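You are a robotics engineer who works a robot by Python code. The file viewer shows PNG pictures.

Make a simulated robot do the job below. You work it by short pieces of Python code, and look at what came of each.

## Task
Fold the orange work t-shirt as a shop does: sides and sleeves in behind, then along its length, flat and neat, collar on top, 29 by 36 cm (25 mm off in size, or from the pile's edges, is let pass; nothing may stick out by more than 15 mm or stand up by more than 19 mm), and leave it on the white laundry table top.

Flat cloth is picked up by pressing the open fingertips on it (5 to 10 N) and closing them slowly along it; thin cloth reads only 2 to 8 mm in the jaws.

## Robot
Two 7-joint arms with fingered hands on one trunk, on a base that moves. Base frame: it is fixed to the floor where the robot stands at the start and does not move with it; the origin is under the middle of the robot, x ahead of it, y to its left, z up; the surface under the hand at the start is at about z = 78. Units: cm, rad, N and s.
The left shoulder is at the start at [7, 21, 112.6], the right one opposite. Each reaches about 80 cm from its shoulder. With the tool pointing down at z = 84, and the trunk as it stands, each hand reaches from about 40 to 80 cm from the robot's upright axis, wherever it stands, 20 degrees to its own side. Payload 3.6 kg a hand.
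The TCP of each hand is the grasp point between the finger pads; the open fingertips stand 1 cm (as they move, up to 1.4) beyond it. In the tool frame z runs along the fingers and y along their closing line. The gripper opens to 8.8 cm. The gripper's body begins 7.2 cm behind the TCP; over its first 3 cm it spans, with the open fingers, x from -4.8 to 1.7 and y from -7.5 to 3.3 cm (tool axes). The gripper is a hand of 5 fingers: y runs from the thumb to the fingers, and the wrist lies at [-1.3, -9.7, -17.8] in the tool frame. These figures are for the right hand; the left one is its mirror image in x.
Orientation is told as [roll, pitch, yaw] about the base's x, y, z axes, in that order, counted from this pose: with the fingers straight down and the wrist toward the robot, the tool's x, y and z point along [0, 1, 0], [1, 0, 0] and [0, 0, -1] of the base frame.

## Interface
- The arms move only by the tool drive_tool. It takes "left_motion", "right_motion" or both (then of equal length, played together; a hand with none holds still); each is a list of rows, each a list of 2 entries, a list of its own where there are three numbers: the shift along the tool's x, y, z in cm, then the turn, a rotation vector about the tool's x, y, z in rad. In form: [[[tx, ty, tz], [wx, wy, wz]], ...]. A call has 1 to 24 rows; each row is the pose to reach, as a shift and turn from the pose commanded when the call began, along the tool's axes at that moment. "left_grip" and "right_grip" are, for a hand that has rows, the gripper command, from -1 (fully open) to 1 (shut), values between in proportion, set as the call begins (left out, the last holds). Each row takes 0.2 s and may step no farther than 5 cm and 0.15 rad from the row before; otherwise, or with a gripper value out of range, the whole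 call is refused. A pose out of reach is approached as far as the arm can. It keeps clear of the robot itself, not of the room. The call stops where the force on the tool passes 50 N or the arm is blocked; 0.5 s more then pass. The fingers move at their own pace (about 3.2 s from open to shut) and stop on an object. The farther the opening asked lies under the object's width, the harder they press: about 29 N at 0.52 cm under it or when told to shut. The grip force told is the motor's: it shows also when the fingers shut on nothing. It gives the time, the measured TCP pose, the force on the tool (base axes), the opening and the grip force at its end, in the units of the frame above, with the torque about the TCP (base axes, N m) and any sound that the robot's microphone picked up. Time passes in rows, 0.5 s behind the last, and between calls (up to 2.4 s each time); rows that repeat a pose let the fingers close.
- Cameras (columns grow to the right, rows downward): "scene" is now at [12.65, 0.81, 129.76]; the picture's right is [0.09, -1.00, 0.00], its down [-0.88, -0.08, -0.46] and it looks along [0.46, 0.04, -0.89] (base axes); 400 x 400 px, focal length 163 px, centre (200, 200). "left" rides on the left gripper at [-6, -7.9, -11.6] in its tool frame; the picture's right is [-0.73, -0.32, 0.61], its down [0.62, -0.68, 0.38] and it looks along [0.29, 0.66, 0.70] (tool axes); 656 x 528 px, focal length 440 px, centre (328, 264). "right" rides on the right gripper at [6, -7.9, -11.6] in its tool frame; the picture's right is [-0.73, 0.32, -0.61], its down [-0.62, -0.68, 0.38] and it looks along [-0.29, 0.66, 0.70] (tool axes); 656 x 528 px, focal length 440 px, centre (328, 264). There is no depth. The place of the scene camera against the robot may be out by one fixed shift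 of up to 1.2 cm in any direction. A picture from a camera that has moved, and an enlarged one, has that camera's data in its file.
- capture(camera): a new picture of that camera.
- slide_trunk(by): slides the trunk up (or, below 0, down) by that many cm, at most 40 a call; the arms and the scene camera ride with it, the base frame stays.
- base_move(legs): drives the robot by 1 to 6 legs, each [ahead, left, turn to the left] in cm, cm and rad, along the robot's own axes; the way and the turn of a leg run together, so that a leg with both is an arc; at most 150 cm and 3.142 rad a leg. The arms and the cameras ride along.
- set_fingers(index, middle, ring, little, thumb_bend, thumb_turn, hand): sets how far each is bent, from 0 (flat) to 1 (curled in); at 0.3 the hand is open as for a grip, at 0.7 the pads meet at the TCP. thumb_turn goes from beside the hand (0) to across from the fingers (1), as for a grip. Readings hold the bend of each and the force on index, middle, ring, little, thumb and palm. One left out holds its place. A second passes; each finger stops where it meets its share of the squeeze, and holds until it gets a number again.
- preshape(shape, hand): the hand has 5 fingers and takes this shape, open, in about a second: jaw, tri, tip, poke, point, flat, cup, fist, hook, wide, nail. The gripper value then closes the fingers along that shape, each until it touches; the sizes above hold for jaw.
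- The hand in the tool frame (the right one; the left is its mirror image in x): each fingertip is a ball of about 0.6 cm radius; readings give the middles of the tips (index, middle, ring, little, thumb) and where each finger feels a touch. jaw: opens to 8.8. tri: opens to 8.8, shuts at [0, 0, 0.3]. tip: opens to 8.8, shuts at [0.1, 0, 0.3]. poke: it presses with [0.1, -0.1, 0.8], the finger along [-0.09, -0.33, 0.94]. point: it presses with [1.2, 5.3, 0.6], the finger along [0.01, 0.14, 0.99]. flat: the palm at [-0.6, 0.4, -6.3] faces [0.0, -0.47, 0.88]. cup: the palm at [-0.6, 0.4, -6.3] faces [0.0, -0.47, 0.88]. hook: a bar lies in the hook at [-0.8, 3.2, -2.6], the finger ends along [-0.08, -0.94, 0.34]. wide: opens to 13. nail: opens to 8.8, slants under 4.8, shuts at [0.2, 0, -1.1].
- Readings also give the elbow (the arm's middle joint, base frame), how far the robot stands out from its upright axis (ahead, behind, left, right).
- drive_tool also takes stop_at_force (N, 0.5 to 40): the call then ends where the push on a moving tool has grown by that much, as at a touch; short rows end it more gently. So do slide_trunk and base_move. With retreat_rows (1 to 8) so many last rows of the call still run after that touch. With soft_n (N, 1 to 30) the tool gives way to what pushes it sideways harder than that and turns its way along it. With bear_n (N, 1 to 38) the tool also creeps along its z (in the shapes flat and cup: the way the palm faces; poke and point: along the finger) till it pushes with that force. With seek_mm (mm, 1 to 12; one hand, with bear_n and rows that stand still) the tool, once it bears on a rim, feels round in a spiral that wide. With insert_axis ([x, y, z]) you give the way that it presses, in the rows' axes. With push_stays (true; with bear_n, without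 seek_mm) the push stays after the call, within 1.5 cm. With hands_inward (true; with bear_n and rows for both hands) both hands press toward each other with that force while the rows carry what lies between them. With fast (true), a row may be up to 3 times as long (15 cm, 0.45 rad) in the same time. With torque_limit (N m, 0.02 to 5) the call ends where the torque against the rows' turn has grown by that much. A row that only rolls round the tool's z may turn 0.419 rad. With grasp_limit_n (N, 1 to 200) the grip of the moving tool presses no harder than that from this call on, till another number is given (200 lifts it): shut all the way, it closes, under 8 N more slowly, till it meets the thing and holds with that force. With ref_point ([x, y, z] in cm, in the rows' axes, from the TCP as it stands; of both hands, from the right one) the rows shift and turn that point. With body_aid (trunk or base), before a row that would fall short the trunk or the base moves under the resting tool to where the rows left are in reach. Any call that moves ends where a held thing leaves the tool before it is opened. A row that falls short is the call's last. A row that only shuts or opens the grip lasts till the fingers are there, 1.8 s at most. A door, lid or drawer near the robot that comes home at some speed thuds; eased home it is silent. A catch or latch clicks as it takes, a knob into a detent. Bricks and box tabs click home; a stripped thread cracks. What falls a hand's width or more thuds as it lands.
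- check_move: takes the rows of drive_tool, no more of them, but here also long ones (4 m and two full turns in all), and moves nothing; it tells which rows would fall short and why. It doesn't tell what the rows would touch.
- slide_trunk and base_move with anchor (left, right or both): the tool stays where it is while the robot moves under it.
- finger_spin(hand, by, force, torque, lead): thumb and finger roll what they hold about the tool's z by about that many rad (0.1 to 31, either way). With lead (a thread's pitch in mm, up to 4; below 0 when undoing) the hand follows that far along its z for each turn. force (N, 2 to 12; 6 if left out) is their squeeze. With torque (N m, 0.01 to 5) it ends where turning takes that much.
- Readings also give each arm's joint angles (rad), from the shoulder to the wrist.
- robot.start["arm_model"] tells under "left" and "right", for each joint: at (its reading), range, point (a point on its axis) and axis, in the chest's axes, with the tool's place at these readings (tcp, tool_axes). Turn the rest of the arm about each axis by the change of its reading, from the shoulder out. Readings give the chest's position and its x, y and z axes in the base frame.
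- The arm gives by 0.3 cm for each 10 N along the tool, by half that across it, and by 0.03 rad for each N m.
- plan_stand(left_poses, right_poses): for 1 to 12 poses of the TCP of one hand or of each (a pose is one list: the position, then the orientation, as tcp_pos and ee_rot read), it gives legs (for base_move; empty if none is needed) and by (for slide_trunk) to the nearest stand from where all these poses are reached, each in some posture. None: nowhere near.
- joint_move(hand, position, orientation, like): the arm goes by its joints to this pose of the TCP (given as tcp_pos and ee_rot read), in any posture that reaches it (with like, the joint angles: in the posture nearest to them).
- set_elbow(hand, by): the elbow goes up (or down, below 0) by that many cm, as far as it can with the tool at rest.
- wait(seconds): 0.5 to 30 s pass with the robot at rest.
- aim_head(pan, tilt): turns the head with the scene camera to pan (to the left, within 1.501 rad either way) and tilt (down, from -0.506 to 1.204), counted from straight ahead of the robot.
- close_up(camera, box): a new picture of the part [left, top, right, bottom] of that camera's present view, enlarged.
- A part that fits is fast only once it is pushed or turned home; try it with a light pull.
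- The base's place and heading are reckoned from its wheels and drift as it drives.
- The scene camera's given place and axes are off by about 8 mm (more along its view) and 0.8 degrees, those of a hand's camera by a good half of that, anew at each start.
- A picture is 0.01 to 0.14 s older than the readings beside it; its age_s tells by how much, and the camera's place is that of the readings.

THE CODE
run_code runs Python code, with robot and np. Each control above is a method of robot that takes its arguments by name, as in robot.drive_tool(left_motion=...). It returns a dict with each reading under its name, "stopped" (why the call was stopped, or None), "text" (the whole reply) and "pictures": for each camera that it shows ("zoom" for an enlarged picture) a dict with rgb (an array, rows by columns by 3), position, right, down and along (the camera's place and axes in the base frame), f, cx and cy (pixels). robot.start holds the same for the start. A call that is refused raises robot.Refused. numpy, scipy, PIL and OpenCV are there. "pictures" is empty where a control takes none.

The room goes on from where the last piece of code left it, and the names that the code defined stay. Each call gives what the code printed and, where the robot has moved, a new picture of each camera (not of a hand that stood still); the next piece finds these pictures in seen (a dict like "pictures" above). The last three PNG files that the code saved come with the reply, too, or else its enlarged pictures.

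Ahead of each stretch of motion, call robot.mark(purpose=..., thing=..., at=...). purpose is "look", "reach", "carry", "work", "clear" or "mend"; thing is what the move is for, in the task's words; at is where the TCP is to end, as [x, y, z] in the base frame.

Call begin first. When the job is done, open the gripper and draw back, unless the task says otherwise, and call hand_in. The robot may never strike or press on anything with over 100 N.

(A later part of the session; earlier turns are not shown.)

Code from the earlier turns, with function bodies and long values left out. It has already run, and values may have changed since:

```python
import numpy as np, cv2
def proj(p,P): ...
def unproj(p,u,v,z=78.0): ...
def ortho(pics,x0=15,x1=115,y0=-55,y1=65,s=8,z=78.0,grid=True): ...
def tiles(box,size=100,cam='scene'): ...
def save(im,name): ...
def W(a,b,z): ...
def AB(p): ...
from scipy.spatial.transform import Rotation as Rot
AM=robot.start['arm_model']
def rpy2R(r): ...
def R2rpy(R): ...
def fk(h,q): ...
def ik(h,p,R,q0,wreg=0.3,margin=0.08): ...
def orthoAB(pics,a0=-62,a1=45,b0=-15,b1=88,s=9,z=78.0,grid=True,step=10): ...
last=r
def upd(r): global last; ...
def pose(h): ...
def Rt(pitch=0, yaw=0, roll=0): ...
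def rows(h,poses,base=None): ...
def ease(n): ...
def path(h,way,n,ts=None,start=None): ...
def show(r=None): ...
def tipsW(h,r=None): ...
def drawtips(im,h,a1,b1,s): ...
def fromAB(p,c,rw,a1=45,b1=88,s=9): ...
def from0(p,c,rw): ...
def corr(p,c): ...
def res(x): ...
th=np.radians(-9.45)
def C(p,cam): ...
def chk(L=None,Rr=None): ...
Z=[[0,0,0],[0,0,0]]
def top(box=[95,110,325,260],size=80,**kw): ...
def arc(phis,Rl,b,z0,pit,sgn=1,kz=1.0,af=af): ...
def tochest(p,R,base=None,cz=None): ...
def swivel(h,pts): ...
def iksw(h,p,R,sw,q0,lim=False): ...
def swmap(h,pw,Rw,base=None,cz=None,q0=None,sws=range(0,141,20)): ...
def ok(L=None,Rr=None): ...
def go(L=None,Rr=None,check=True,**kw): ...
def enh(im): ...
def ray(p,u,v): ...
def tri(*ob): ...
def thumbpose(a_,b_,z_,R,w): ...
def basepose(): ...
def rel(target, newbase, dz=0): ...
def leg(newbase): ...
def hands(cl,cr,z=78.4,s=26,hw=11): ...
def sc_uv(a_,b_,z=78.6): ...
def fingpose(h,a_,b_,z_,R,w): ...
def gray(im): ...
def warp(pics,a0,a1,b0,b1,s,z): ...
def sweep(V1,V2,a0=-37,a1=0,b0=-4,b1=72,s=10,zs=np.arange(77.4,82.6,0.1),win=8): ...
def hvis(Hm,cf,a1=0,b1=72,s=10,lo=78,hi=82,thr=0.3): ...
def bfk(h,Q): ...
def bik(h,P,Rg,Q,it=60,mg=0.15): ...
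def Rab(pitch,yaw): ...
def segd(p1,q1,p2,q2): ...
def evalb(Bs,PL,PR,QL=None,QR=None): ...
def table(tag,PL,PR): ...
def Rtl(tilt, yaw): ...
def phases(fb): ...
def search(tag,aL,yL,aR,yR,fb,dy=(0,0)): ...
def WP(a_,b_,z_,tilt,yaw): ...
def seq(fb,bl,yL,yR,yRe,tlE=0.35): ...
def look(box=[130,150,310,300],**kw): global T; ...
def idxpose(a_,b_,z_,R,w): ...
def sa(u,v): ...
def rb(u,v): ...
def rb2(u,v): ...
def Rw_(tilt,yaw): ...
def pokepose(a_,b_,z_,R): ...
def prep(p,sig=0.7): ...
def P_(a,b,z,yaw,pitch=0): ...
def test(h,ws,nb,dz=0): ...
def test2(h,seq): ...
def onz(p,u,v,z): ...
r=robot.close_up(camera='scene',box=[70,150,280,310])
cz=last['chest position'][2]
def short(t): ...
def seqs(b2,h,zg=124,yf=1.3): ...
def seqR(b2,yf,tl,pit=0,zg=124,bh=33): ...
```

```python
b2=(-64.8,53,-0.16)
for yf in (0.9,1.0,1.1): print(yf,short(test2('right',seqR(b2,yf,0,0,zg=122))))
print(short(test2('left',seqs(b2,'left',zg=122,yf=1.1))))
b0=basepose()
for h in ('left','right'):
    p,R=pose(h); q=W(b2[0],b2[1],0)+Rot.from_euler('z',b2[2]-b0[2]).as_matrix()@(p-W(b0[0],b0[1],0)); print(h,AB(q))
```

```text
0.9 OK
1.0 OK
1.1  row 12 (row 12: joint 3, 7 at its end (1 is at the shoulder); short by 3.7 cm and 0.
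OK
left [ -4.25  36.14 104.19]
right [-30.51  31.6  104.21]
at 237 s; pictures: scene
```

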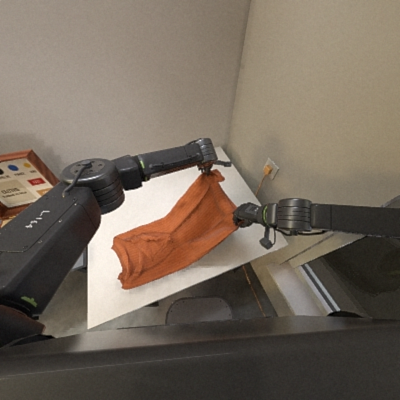

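```python
robot.mark(purpose='work',thing='fold the hem over toward the collar',at=list(map(float,W(-4.3,36,104))))
upd(robot.base_move(legs=[leg(b2)])); show()
r=robot.close_up(camera='scene',box=[110,150,290,310]); save(r['pictures']['zoom']['rgb'],'z.png')
look([110,150,290,310],b0=15,b1=82,s=14,z=78.9)
```

```text
t 239.4 stopped: None base [-64.83  52.68] -0.161 chest z 137.12
left ab [ -4.15  35.78 104.21] rpy [ 0.   0.  -0.3] F [-0.81 -0.03 -1.  ] w 0.0 g 9.9 ff [0.1, 0.0, 0.0, 0.0, 0.0, 0.1] elbow [-25.51  66.21 128.3 ]
   q [1.285, 0.04, -1.623, 1.084, 0.749, -1.042, 1.15] tips [[-0.44, 0.17, 0.25], [0.99, -0.08, 0.46], [2.43, -0.19, 0.0], [3.64, 0.01, -0.98], [-0.06, -1.41, 0.31]]
right ab [-30.44  31.27 104.2 ] rpy [-0.    0.    0.56] F [-0.58 -0.2   0.4 ] w 0.03 g 9.7 ff [0.0, 0.0, 0.0, 0.1, 0.0, 0.1] elbow [-53.44   1.95 130.7 ]
   q [1.107, 1.201, -1.688, 2.377, -2.539, 0.805, -2.391] tips [[0.48, 1.04, 0.4], [-0.93, 1.2, 0.28], [-2.4, 0.45, 0.02], [-3.54, 0.66, -0.98], [-0.01, -0.32, 0.28]]
at 240 s; pictures: scene, right, left, z.png, o.png
```

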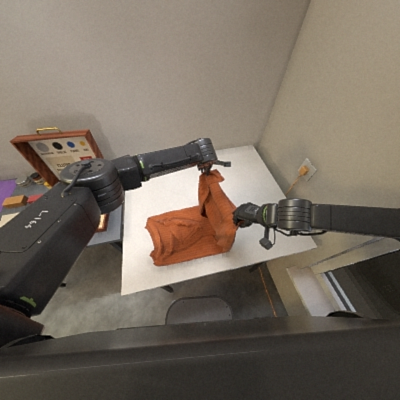

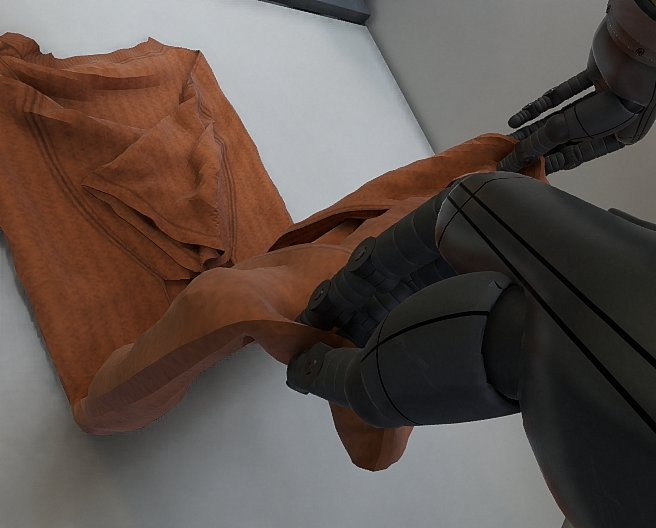

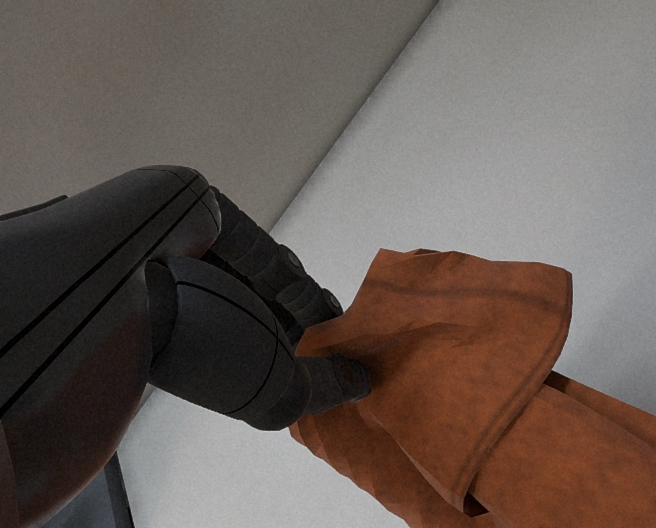

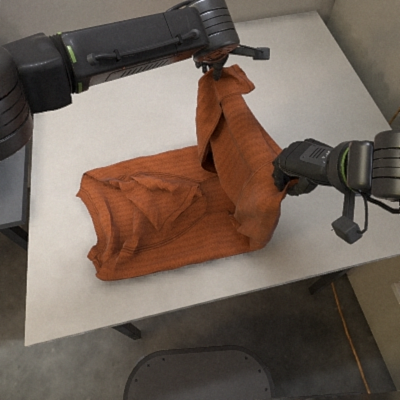

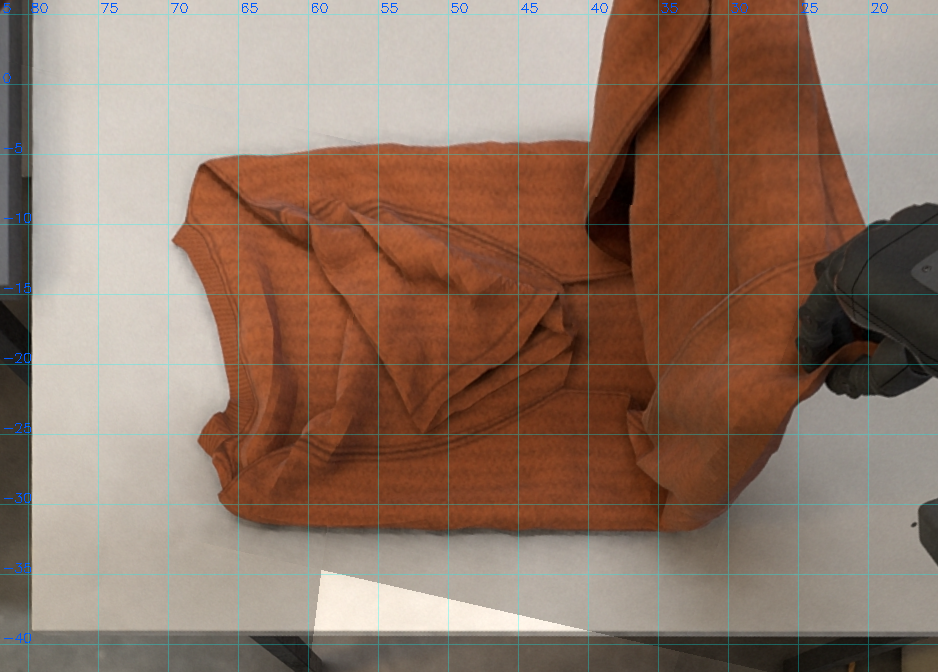

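```python
robot.mark(purpose='work',thing='fold the hem over toward the collar',at=list(map(float,W(-4.4,54,99))))
Lp=path('left',[P_(-4.3,42,106,-0.38),P_(-4.4,48.5,104.3,-0.45),P_(-4.4,54,99.3,-0.5)],13,ts=[0,.38,.7,1])
Rp=path('right',[P_(-31.4,41,106,0.5),P_(-31.8,48.3,104.3,0.48),P_(-31.8,54,99.3,0.52)],13,ts=[0,.38,.7,1])
go(Lp,Rp); show()
r=robot.close_up(camera='scene',box=[110,150,290,310]); save(r['pictures']['zoom']['rgb'],'z.png')
look([110,150,290,310],b0=15,b1=82,s=14,z=79.2)
```

```text
['every row is in reach']
t 243.6 stopped: None base [-64.84  52.68] -0.161 chest z 137.08
left ab [-4.36 54.18 99.29] rpy [-0.01 -0.   -0.5 ] F [-1.23  0.1  -1.  ] w 0.0 g 8.9 ff [0.0, 0.0, 0.0, 0.0, 0.1, 0.0] elbow [-27.15  83.37 127.3 ]
   q [1.21, 0.6, -1.676, 1.492, 0.756, -0.766, 0.92] tips [[-0.44, 0.17, 0.25], [0.99, -0.08, 0.46], [2.43, -0.19, 0.0], [3.64, 0.01, -0.98], [-0.06, -1.41, 0.31]]
right ab [-31.83  54.19  99.31] rpy [-0.01  0.    0.52] F [-0.3  -0.05  0.9 ] w 0.03 g 9.7 ff [0.0, 0.1, 0.0, 0.1, 0.0, 0.1] elbow [-35.04  20.52 124.5 ]
   q [1.178, 0.293, -1.977, 2.145, -2.838, 1.264, -1.663] tips [[0.48, 1.04, 0.4], [-0.93, 1.2, 0.28], [-2.4, 0.45, 0.02], [-3.54, 0.66, -0.98], [-0.01, -0.32, 0.28]]
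["left joints allow a turn about the tool's z of: [0.349, -1.92]", "right joints allow a turn about the tool's z of: [0.175, -1.222]"]
at 244 s; pictures: scene, right, left, z.png, o.png
```

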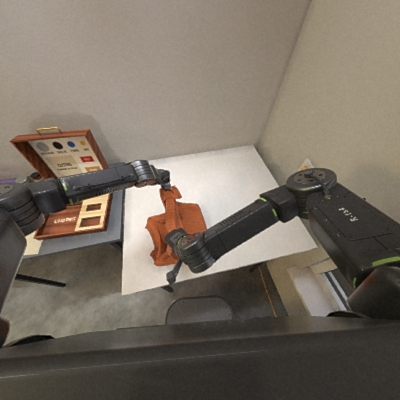

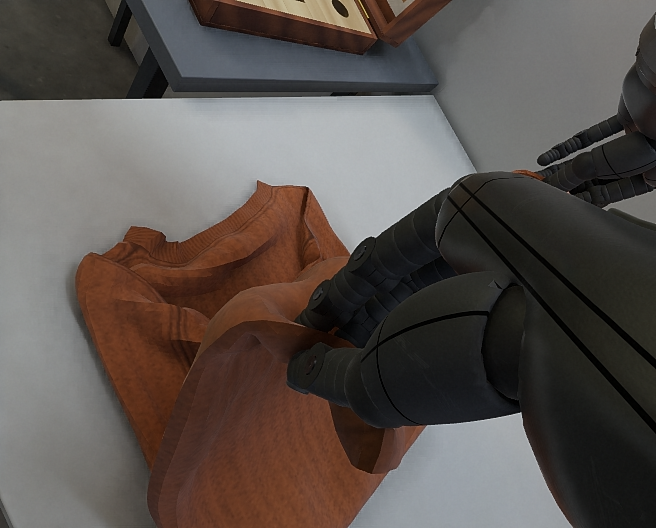

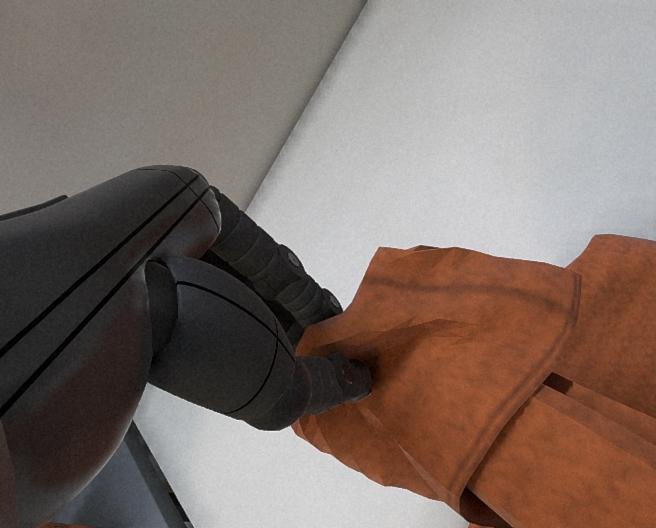

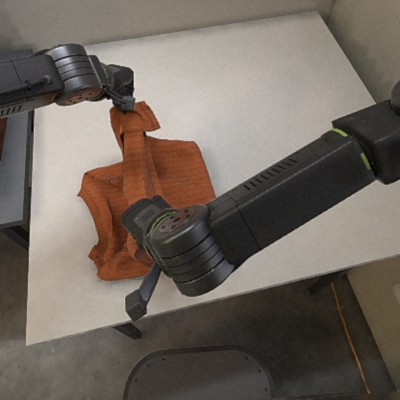

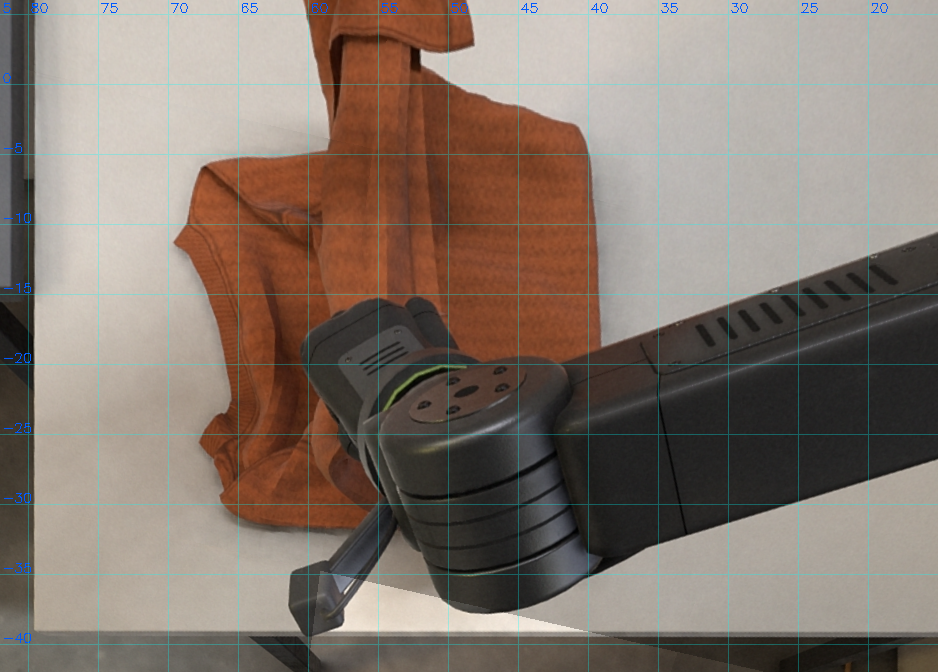

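```python
robot.mark(purpose='mend',thing='roll the fold back 2 cm',at=list(map(float,W(-4.4,39.5,105.5))))
Lp=path('left',[P_(-4.4,46,105.5,-0.45),P_(-4.4,39,108.5,-0.42),P_(-4.4,38.5,105.3,-0.42)],13,ts=[0,.4,.75,1])
Rp=path('right',[P_(-31.7,46,105.5,0.55),P_(-31.6,39,108.5,0.55),P_(-31.6,38.5,105.3,0.55)],13,ts=[0,.4,.75,1])
go(Lp,Rp); show()
r=robot.close_up(camera='scene',box=[110,150,290,310]); save(r['pictures']['zoom']['rgb'],'z.png')
look([110,150,290,310],b0=15,b1=82,s=14,z=79.2)
```

```text
['every row is in reach']
t 247.6 stopped: None base [-64.84  52.68] -0.161 chest z 137.09
left ab [ -4.56  38.44 105.32] rpy [ 0.01 -0.   -0.42] F [-1.07  0.33 -0.9 ] w 0.0 g 9.8 ff [0.0, 0.0, 0.0, 0.1, 0.0, 0.0] elbow [-24.72  69.99 128.9 ]
   q [1.306, 0.164, -1.621, 1.239, 0.785, -1.011, 1.047] tips [[-0.44, 0.17, 0.25], [0.99, -0.08, 0.46], [2.43, -0.19, 0.0], [3.64, 0.01, -0.98], [-0.06, -1.41, 0.31]]
right ab [-31.61  38.5  105.22] rpy [ 0.   -0.    0.55] F [-0.13 -0.43  0.6 ] w 0.03 g 9.3 ff [0.0, 0.0, 0.1, 0.1, 0.0, 0.1] elbow [-44.88   5.3  132.6 ]
   q [1.412, 0.923, -2.033, 2.454, -2.735, 0.962, -1.937] tips [[0.48, 1.04, 0.4], [-0.93, 1.2, 0.28], [-2.4, 0.45, 0.02], [-3.54, 0.66, -0.98], [-0.01, -0.32, 0.28]]
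["left joints allow a turn about the tool's z of: [1.222, -1.222]", "right joints allow a turn about the tool's z of: [0.524, -0.698]"]
at 248 s; pictures: scene, right, left, z.png, o.png
```

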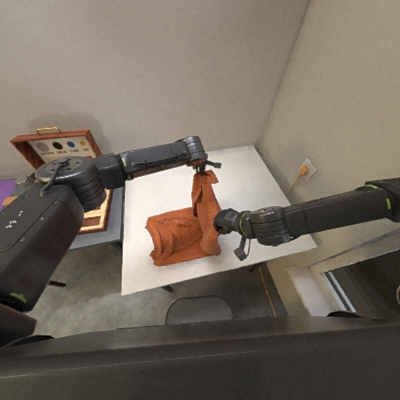

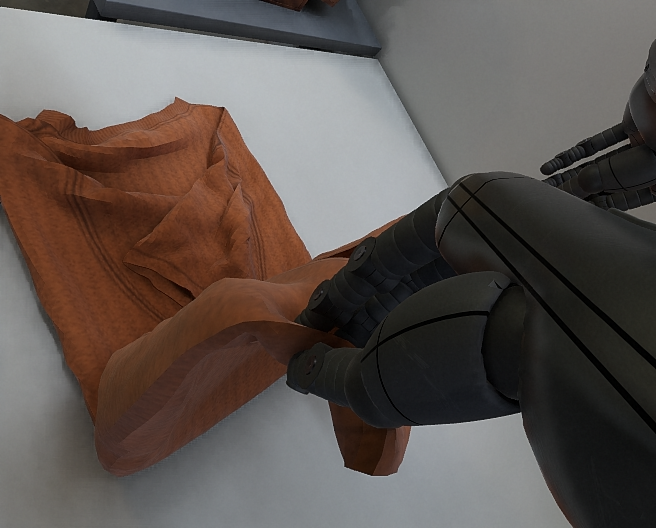

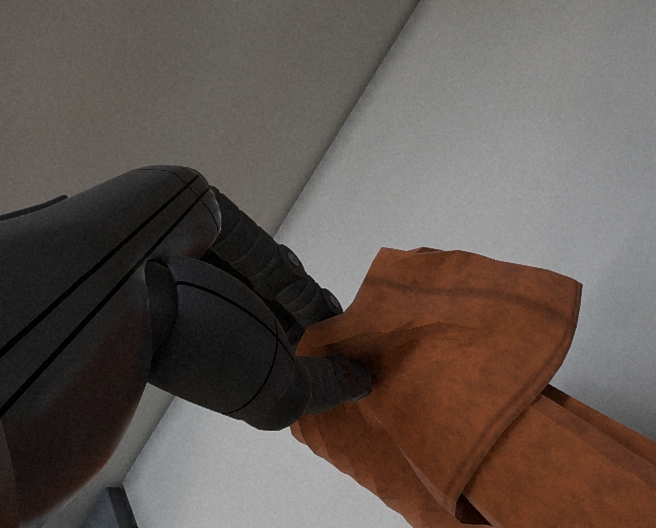

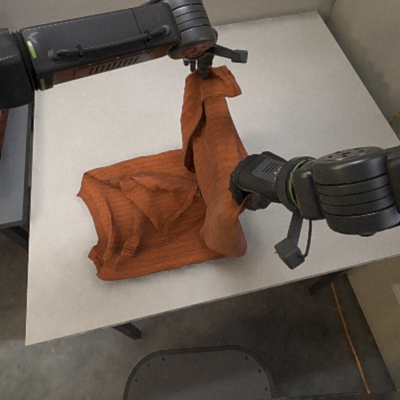

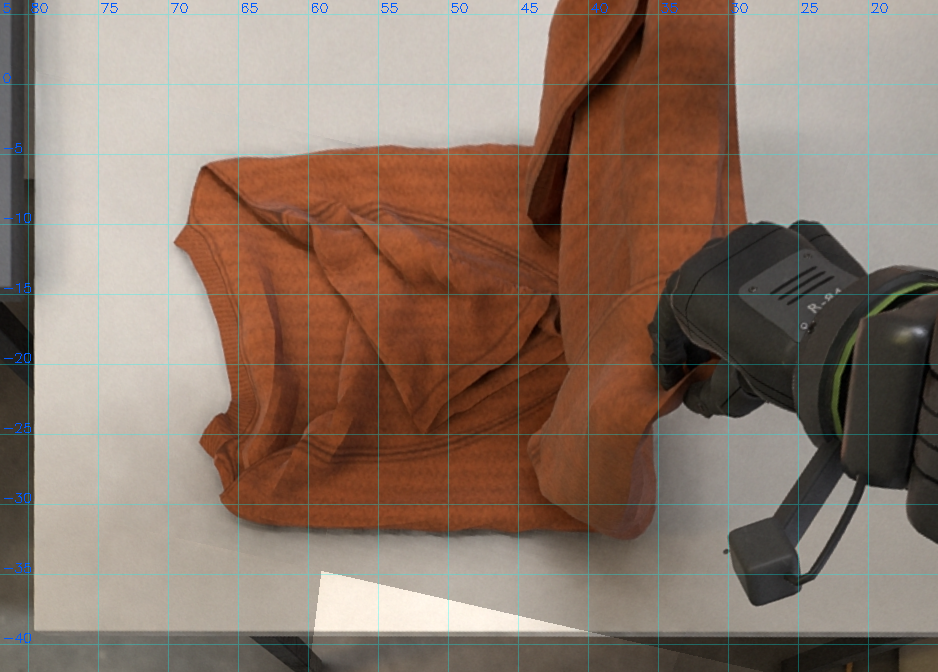

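```python
robot.mark(purpose='work',thing='fold the hem over toward the collar',at=list(map(float,W(-4.4,54,90.5))))
Lp=path('left',[P_(-4.4,43.4,103,-0.45),P_(-4.4,48.5,97,-0.5),P_(-4.4,54,90.5,-0.55)],11,ts=[0,.3,.65,1])
Rp=path('right',[P_(-31.8,44.3,103,0.58),P_(-31.8,49.8,97,0.62),P_(-31.8,55.4,90.5,0.68)],11,ts=[0,.3,.65,1])
go(Lp,Rp); show()
r=robot.close_up(camera='scene',box=[110,150,290,310]); save(r['pictures']['zoom']['rgb'],'z.png')
look([110,150,290,310],b0=15,b1=82,s=14,z=79.4)
```

```text
['right hand would fall short: row 7, 8, 9, 10, 11 (row 7: joint 5 at its end (1 is at the shoulder); short by 2.8 cm and 0.017 rad; another posture of the arm reaches the last pose; with body_aid the robot looks for a place from which the rows are in reach)']
Traceback (most recent call last):
  File "code120", line 4, in <module>
    go(Lp,Rp); show()
    ~~^^^^^^^
  File "code19", line 11, in go
    if check and not ok(L,Rr): raise RuntimeError('check failed; nothing moved')
                               ^^^^^^^^^^^^^^^^^^^^^^^^^^^^^^^^^^^^^^^^^^^^^^^^^
RuntimeError: check failed; nothing moved
at 248 s; pictures: scene
```

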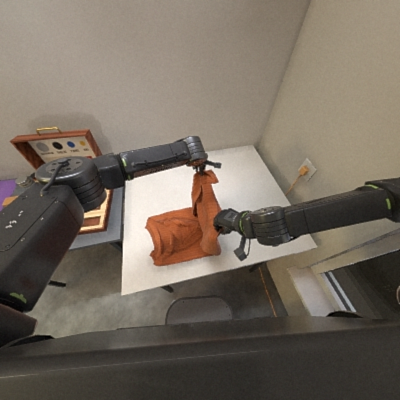

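```python
for y1,y2,y3,tl in [(0.65,0.8,0.9,0),(0.7,0.9,1.05,0),(0.6,0.7,0.75,0.2),(0.6,0.7,0.75,-0.2)]:
    Rp=path('right',[WP(-31.8,44.3,103,tl/3,y1),WP(-31.8,49.8,97,tl*2/3,y2),WP(-31.8,55.4,90.5,tl,y3)],11,ts=[0,.3,.65,1])
    print(y1,y2,y3,tl); ok(Rr=Rp+[WP(-31.8,60,85.5,tl,y3),WP(-31.8,63.5,82,tl,y3)])
```

```text
0.65 0.8 0.9 0
['right hand would fall short: row 12, 13 (row 12: joint 5 at its end (1 is at the shoulder); short by 4.3 cm and 0.0 rad; another posture of the arm reaches the last pose; with body_aid the robot looks for a place from which the rows are in reach)']
0.7 0.9 1.05 0
['every row is in reach']
0.6 0.7 0.75 0.2
['right hand would fall short: row 12, 13 (row 12: joint 5, 7 at its end (1 is at the shoulder); short by 4.4 cm and 0.0 rad; another posture of the arm reaches the last pose; with body_aid the robot looks for a place from which the rows are in reach)']
0.6 0.7 0.75 -0.2
['every row is in reach']
at 248 s; pictures: scene
```

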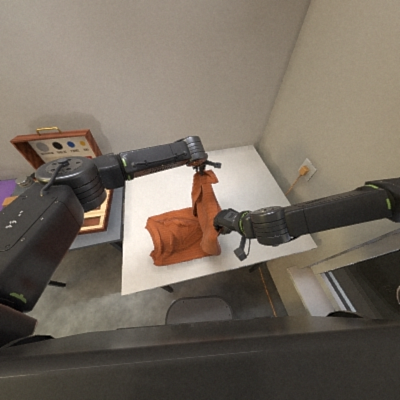

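```python
Lp=path('left',[WP(-4.4,43.4,103,-0.1,-0.45),WP(-4.4,48.5,97,-0.22,-0.5),WP(-4.4,54,90.5,-0.35,-0.5)],11,ts=[0,.3,.65,1])
Rp=path('right',[WP(-31.8,44.3,103,-0.08,0.6),WP(-31.8,49.8,97,-0.17,0.68),WP(-31.8,55.4,90.5,-0.25,0.72)],11,ts=[0,.3,.65,1])
go(Lp,Rp); show()
r=robot.close_up(camera='scene',box=[110,150,290,310]); save(r['pictures']['zoom']['rgb'],'z.png')
look([110,150,290,310],b0=15,b1=82,s=14,z=79.4)
```

```text
['every row is in reach']
t 251.6 stopped: None base [-64.84  52.68] -0.161 chest z 137.12
left ab [-4.4  53.92 90.41] rpy [-0.32 -0.16 -0.48] F [-0.11  0.69 -1.1 ] w 0.0 g 9.5 ff [0.1, 0.1, 0.0, 0.0, 0.0, 0.0] elbow [-29.67  82.65 121.6 ]
   q [0.983, 0.562, -1.676, 1.175, 0.768, -0.162, 0.927] tips [[-0.44, 0.17, 0.25], [1.02, 0.05, 0.4], [2.43, -0.19, 0.0], [3.64, 0.01, -0.98], [-0.06, -1.41, 0.31]]
right ab [-31.85  55.36  90.45] rpy [-0.19  0.16  0.71] F [-0.43  0.13  0.8 ] w 0.03 g 9.6 ff [0.0, 0.1, 0.0, 0.1, 0.1, 0.0] elbow [-34.79  26.34 121.8 ]
   q [1.096, 0.099, -2.096, 1.81, -2.77, 1.175, -1.909] tips [[0.48, 1.04, 0.4], [-0.93, 1.2, 0.28], [-2.4, 0.45, 0.02], [-3.54, 0.66, -0.98], [-0.01, -0.32, 0.28]]
["left joints allow a turn about the tool's z of: [0.873, -2.094]", "right joints allow a turn about the tool's z of: [0.349, -0.873]"]
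at 252 s; pictures: scene, right, left, z.png, o.png
```

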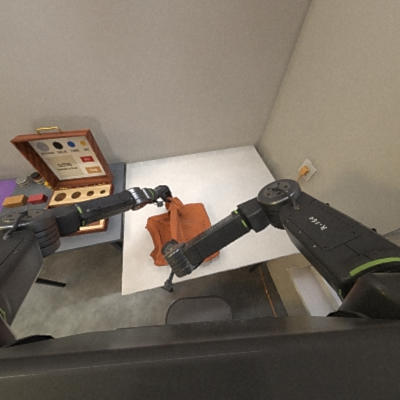

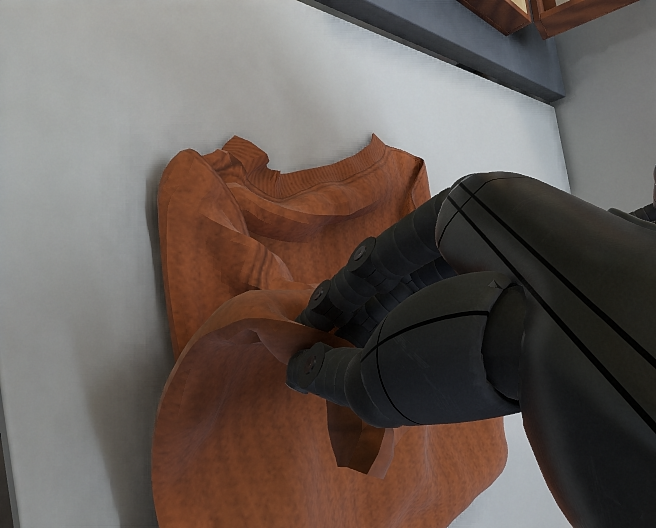

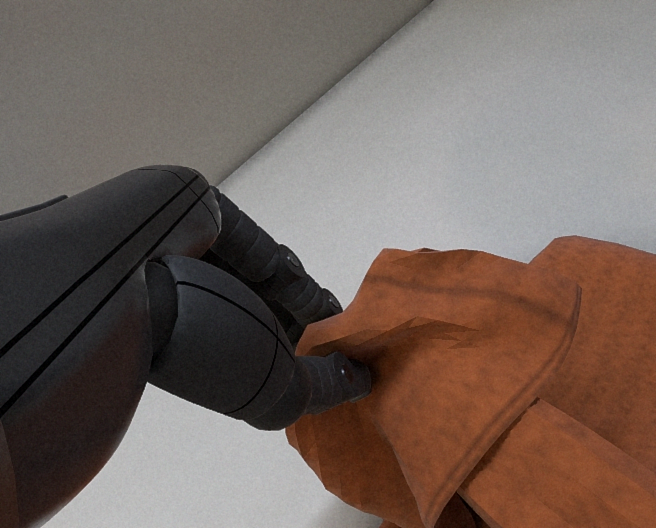

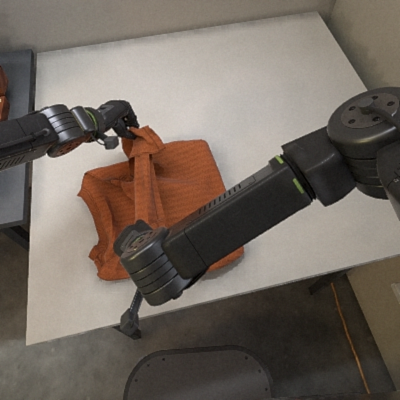

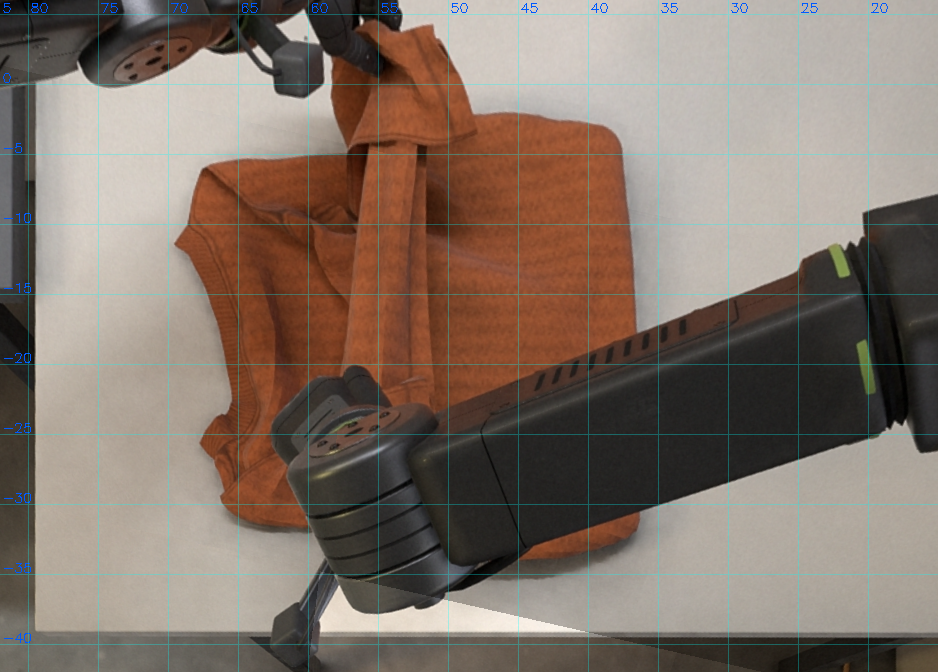

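```python
Lp=path('left',[WP(-4.9,58.6,86.3,-0.5,-0.45),WP(-5.2,62.3,82.6,-0.65,-0.4)],7,ts=[0,.52,1])
Rp=path('right',[WP(-31.3,60.6,86.3,-0.32,0.72),WP(-30.9,64.6,82.6,-0.4,0.68)],7,ts=[0,.52,1])
robot.mark(purpose='work',thing='lay the hem on the shoulders',at=list(map(float,W(-5.2,62.3,82.6))))
go(Lp,Rp); show()
r=robot.close_up(camera='scene',box=[110,150,290,310]); save(r['pictures']['zoom']['rgb'],'z.png')
look([110,150,290,310],b0=15,b1=82,s=14,z=80)
```

```text
["right hand would fall short: row 7 (row 7: the arm would meet the robot's body; short by 0.7 cm and 0.017 rad; the last pose is in reach with the trunk moved by -5.0 cm; with body_aid the robot looks for a place from which the rows are in reach)"]
Traceback (most recent call last):
  File "code123", line 4, in <module>
    go(Lp,Rp); show()
    ~~^^^^^^^
  File "code19", line 11, in go
    if check and not ok(L,Rr): raise RuntimeError('check failed; nothing moved')
                               ^^^^^^^^^^^^^^^^^^^^^^^^^^^^^^^^^^^^^^^^^^^^^^^^^
RuntimeError: check failed; nothing moved
at 252 s; pictures: scene
```

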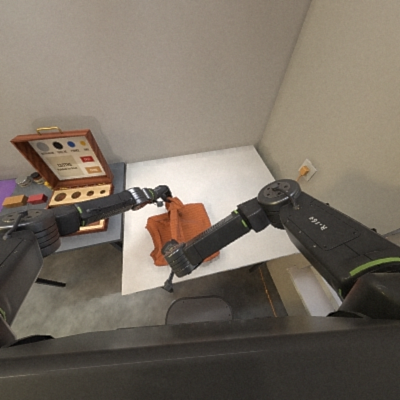

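```python
upd(robot.slide_trunk(by=-7,anchor='both')); print(last['stopped'],last['chest position'])
Lp=path('left',[WP(-4.9,58.6,86.3,-0.5,-0.45),WP(-5.2,62.3,82.6,-0.65,-0.4)],7,ts=[0,.52,1])
Rp=path('right',[WP(-31.3,60.6,86.3,-0.28,0.72),WP(-30.9,64.6,82.6,-0.32,0.72)],7,ts=[0,.52,1])
go(Lp,Rp); show()
r=robot.close_up(camera='scene',box=[110,150,290,310]); save(r['pictures']['zoom']['rgb'],'z.png')
look([110,150,290,310],b0=15,b1=82,s=14,z=80)
```

```text
None [1.09, 34.16, 130.06]
['every row is in reach']
t 255.5 stopped: None base [-64.84  52.68] -0.161 chest z 130.09
left ab [-5.2  62.3  82.56] rpy [-0.61 -0.23 -0.33] F [ 1.17  0.3  -1.2 ] w 0.0 g 9.7 ff [0.0, 0.1, 0.1, 0.0, 0.1, 0.0] elbow [-31.05  86.68 115.51]
   q [0.995, 0.698, -1.902, 1.075, 0.881, 0.339, 1.131] tips [[-0.44, 0.17, 0.25], [1.02, 0.05, 0.4], [2.43, -0.19, 0.0], [3.64, 0.01, -0.98], [0.02, -1.23, 0.33]]
right ab [-30.96  64.67  82.59] rpy [-0.24  0.21  0.7 ] F [-0.84 -0.44  0.3 ] w 0.03 g 9.2 ff [0.0, 0.0, 0.1, 0.0, 0.0, 0.1] elbow [-37.96  35.04 110.  ]
   q [0.864, -0.159, -1.888, 1.447, -2.759, 1.279, -2.171] tips [[0.48, 1.04, 0.4], [-0.93, 1.2, 0.28], [-2.4, 0.45, 0.02], [-3.54, 0.66, -0.98], [-0.01, -0.32, 0.28]]
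["left joints allow a turn about the tool's z of: [0.524, -0.175]", "right joints allow a turn about the tool's z of: [0.175, -0.698]"]
at 256 s; pictures: scene, right, left, z.png, o.png
```

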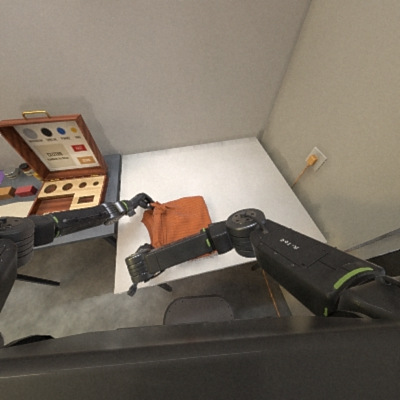

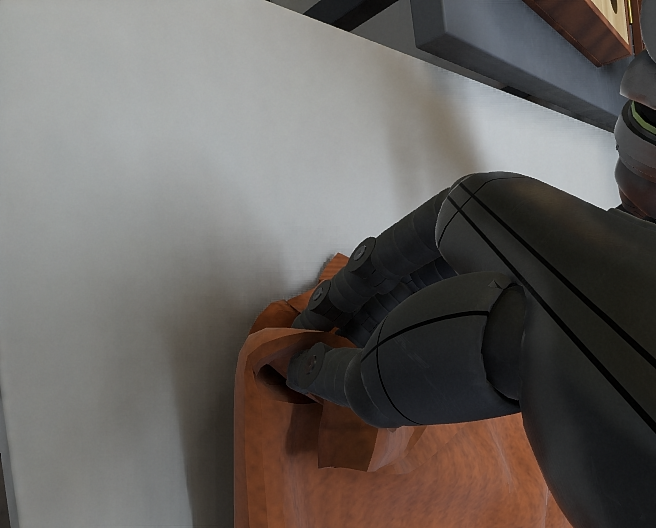

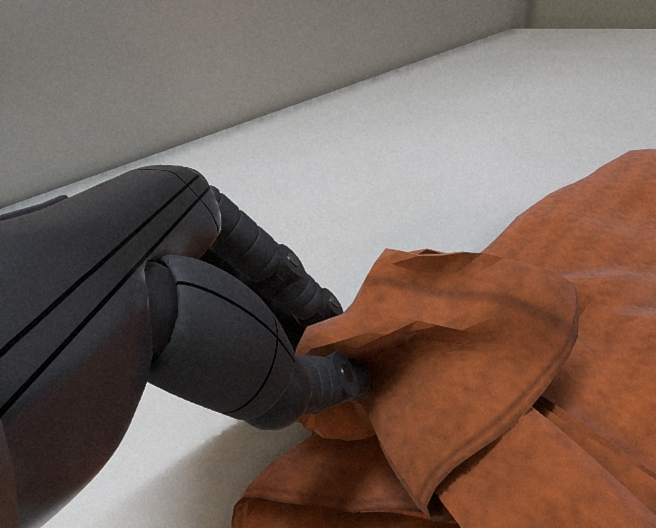

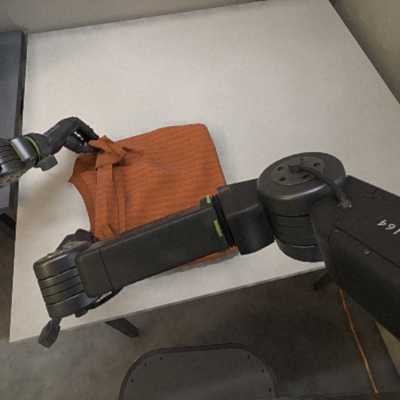

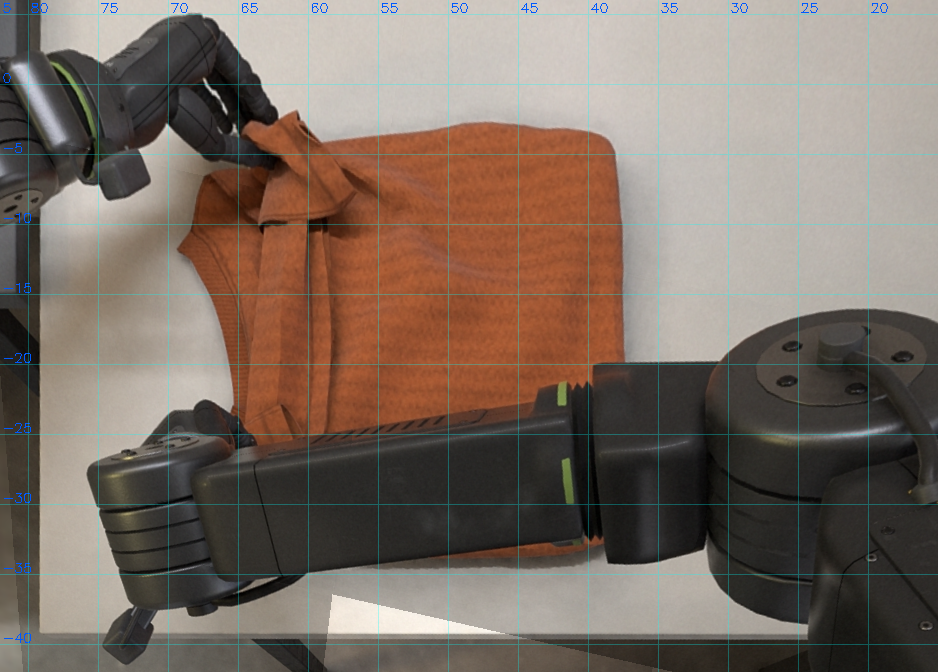

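```python
robot.mark(purpose='clear',thing='let go of the hem',at=list(map(float,W(-5.2,64,88))))
go(path('left',[WP(-5.2,62.8,82.4,-0.65,-0.4)],2),path('right',[WP(-30.9,65.4,82.4,-0.32,0.72)],2))
upd(robot.drive_tool(left_motion=[Z],right_motion=[Z],left_grip=1-3.0/4.4,right_grip=1-3.0/4.4))
Lp=path('left',[WP(-5.0,65,87.5,-0.55,-0.45),WP(-5.8,55,91,-0.25,-0.8),WP(-6.6,39,88,0,-1.3)],17,ts=[0,.27,.57,1])
Rp=path('right',[WP(-30.9,66,87.5,-0.22,0.78),WP(-30.5,56,91,-0.1,0.95),WP(-30,39,88,0,1.25)],17,ts=[0,.27,.57,1])
robot.mark(purpose='reach',thing='corners of the fold, to turn the shirt over',at=list(map(float,W(-6.6,39,88))))
go(Lp,Rp); show()
look([110,150,290,310],b0=25,b1=82,s=16,z=80)
hands((-8,42),(-28,42),z=80)
```

```text
['every row is in reach']
['every row is in reach']
t 262.8 stopped: None base [-64.84  52.68] -0.161 chest z 130.12
left ab [-6.5  39.04 87.96] rpy [ 0.   0.  -1.3] F [ 0.28  0.15 -0.7 ] w 2.82 g 0.0 ff [0.0, 0.1, 0.0, 0.0, 0.0, 0.0] elbow [-25.32  63.81 124.4 ]
   q [1.463, -0.08, -2.576, 0.817, 0.072, 0.361, 1.876] tips [[-0.44, 2.1, 0.45], [0.99, 2.09, 0.34], [2.32, 2.09, 0.01], [3.62, 2.29, -0.99], [-0.05, -2.21, 0.36]]
right ab [-30.03  39.08  88.12] rpy [-0.    0.    1.25] F [-1.43  0.67  0.3 ] w 3.02 g 0.1 ff [0.0, 0.1, 0.1, 0.0, 0.1, 0.0] elbow [-40.03   9.05 125.4 ]
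   q [1.456, 0.71, -2.306, 1.988, -2.274, 0.262, -2.882] tips [[0.49, 2.09, 0.28], [-1.03, 2.07, 0.36], [-2.35, 2.12, -0.03], [-3.48, 2.14, -1.01], [-0.02, -2.19, 0.31]]
["left joints allow a turn about the tool's z of: [0.175, -0.175]", "right joints allow a turn about the tool's z of: [0.698, 0.0]"]
at 263 s; pictures: scene, right, left, o.png, h.png
```

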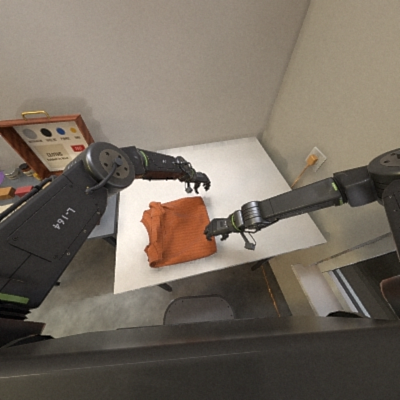

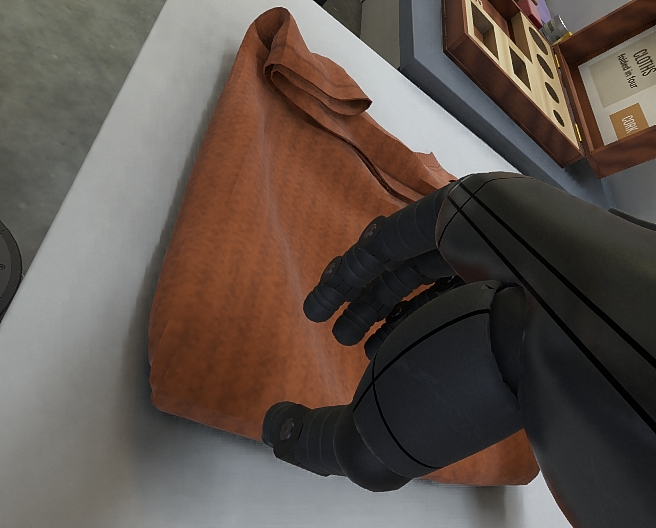

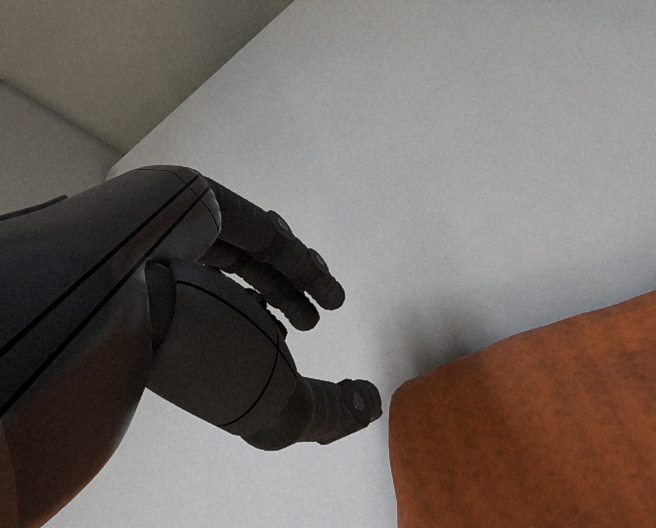

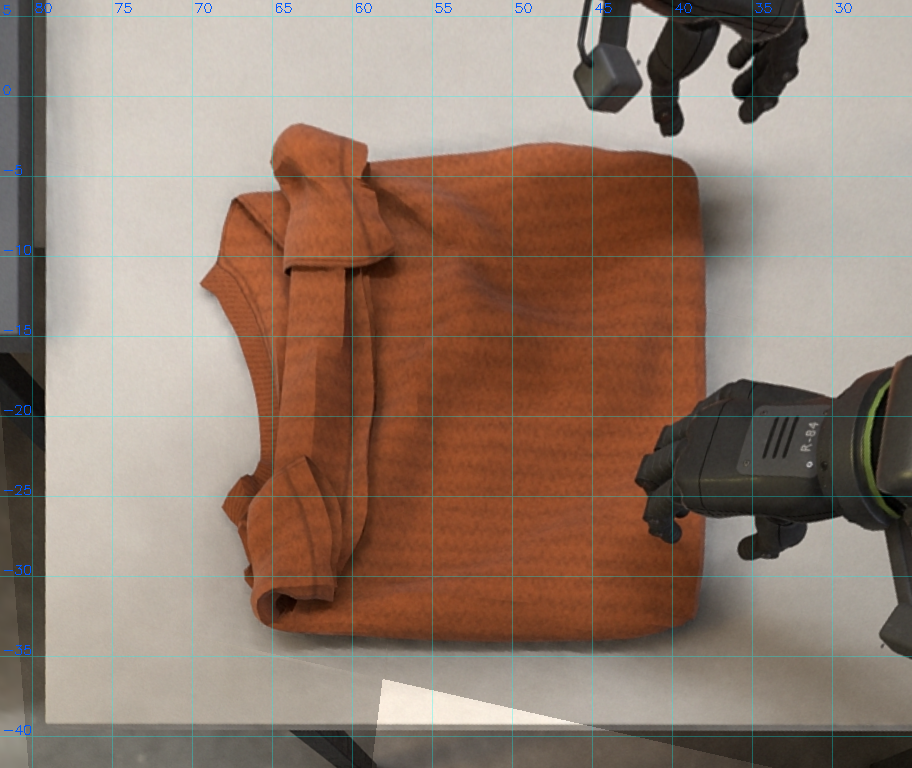

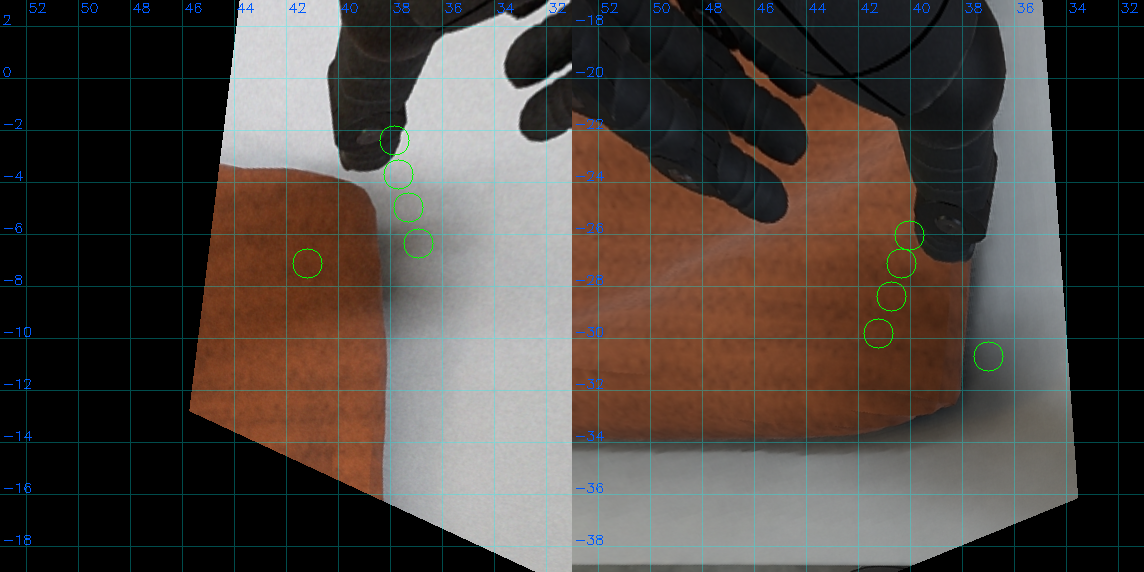

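```python
cz=last['chest position'][2]; bb=tuple(basepose())
def flipseq(h,zg,da=0,bh=34,yt=1.0,pt=0):
    s=1 if h=='right' else -1; a=-29.7 if h=='right' else -7.1; dg=zg-cz; dt=140.2-cz
    return [(P_(a,38.9,84,1.28*s,-.15*s),bb,dg),(P_(a,38.9,79.2,1.28*s,-.15*s),bb,dg),(P_(a,38.9,87,1.2*s,-.05*s),bb,dg),(P_(a,38.9,87+dt-dg,1.2*s,-.05*s),bb,dt),
            (P_(a+da/2,(38.9+bh)/2,110,(1.2+yt)/2*s,0),bb,dt),(P_(a+da,bh,116.5,yt*s,pt),bb,dt),(P_(a+da,bh+10,108,1.1*s,0),bb,dt),(P_(a+da,bh+20,97,1.2*s,0),bb,dt),(P_(a+da,bh+20,97,1.2*s,0),bb,dt-12),(P_(a+da,bh+30,86,1.25*s,0),bb,dt-12),(P_(a+da,bh+38,80,1.25*s,0),bb,dt-12)]
for zg in (130.1,124):
  for da in (0,3):
    print(zg,da,[short(test2(h,flipseq(h,zg,da))) for h in ('left','right')])
```

```text
130.1 0 [' row 2 (row 2: joint 3 at its end (1 is at the shoulder); short by 4.2 cm and 0.', 'OK']
130.1 3 [' row 2 (row 2: joint 3 at its end (1 is at the shoulder); short by 4.2 cm and 0.', 'OK']
124 0 ['OK', 'OK']
124 3 ['OK', 'OK']
at 263 s; pictures: scene
```

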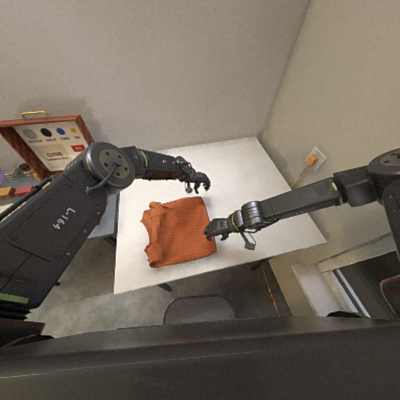

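```python
robot.mark(purpose='reach',thing='corners of the fold, to turn the shirt over',at=list(map(float,W(-7.1,39.05,79.5))))
go(path('left',[P_(-7.15,39.15,86.3,-1.33,.14)],3),path('right',[P_(-29.7,38.7,86.3,1.28,-.14)],3))
upd(robot.slide_trunk(by=-6.3)); show()
```

```text
['every row is in reach']
t 265.3 stopped: None base [-64.84  52.68] -0.161 chest z 123.74
left ab [-7.15 39.2  80.05] rpy [-0.    0.14 -1.33] F [ 0.1   0.02 -0.1 ] w 2.82 g 0.0 ff [0.0, 0.0, 0.1, 0.0, 0.0, 0.0] elbow [-26.68  61.65 115.8 ]
   q [1.384, -0.157, -2.56, 0.63, -0.264, 0.525, 2.157] tips [[-0.44, 2.1, 0.45], [0.99, 2.09, 0.34], [2.32, 2.09, 0.01], [3.62, 2.29, -0.99], [-0.05, -2.21, 0.36]]
right ab [-29.79  38.67  80.07] rpy [ 0.   -0.14  1.28] F [-1.28  0.39  1.4 ] w 3.02 g 0.1 ff [0.0, 0.0, 0.0, 0.0, 0.1, 0.1] elbow [-40.42   8.98 118.1 ]
   q [1.426, 0.714, -2.381, 1.885, -2.512, -0.005, -2.714] tips [[0.49, 2.09, 0.28], [-1.03, 2.07, 0.36], [-2.35, 2.12, -0.03], [-3.48, 2.14, -1.01], [-0.02, -2.19, 0.31]]
at 265 s; pictures: scene, right, left
```

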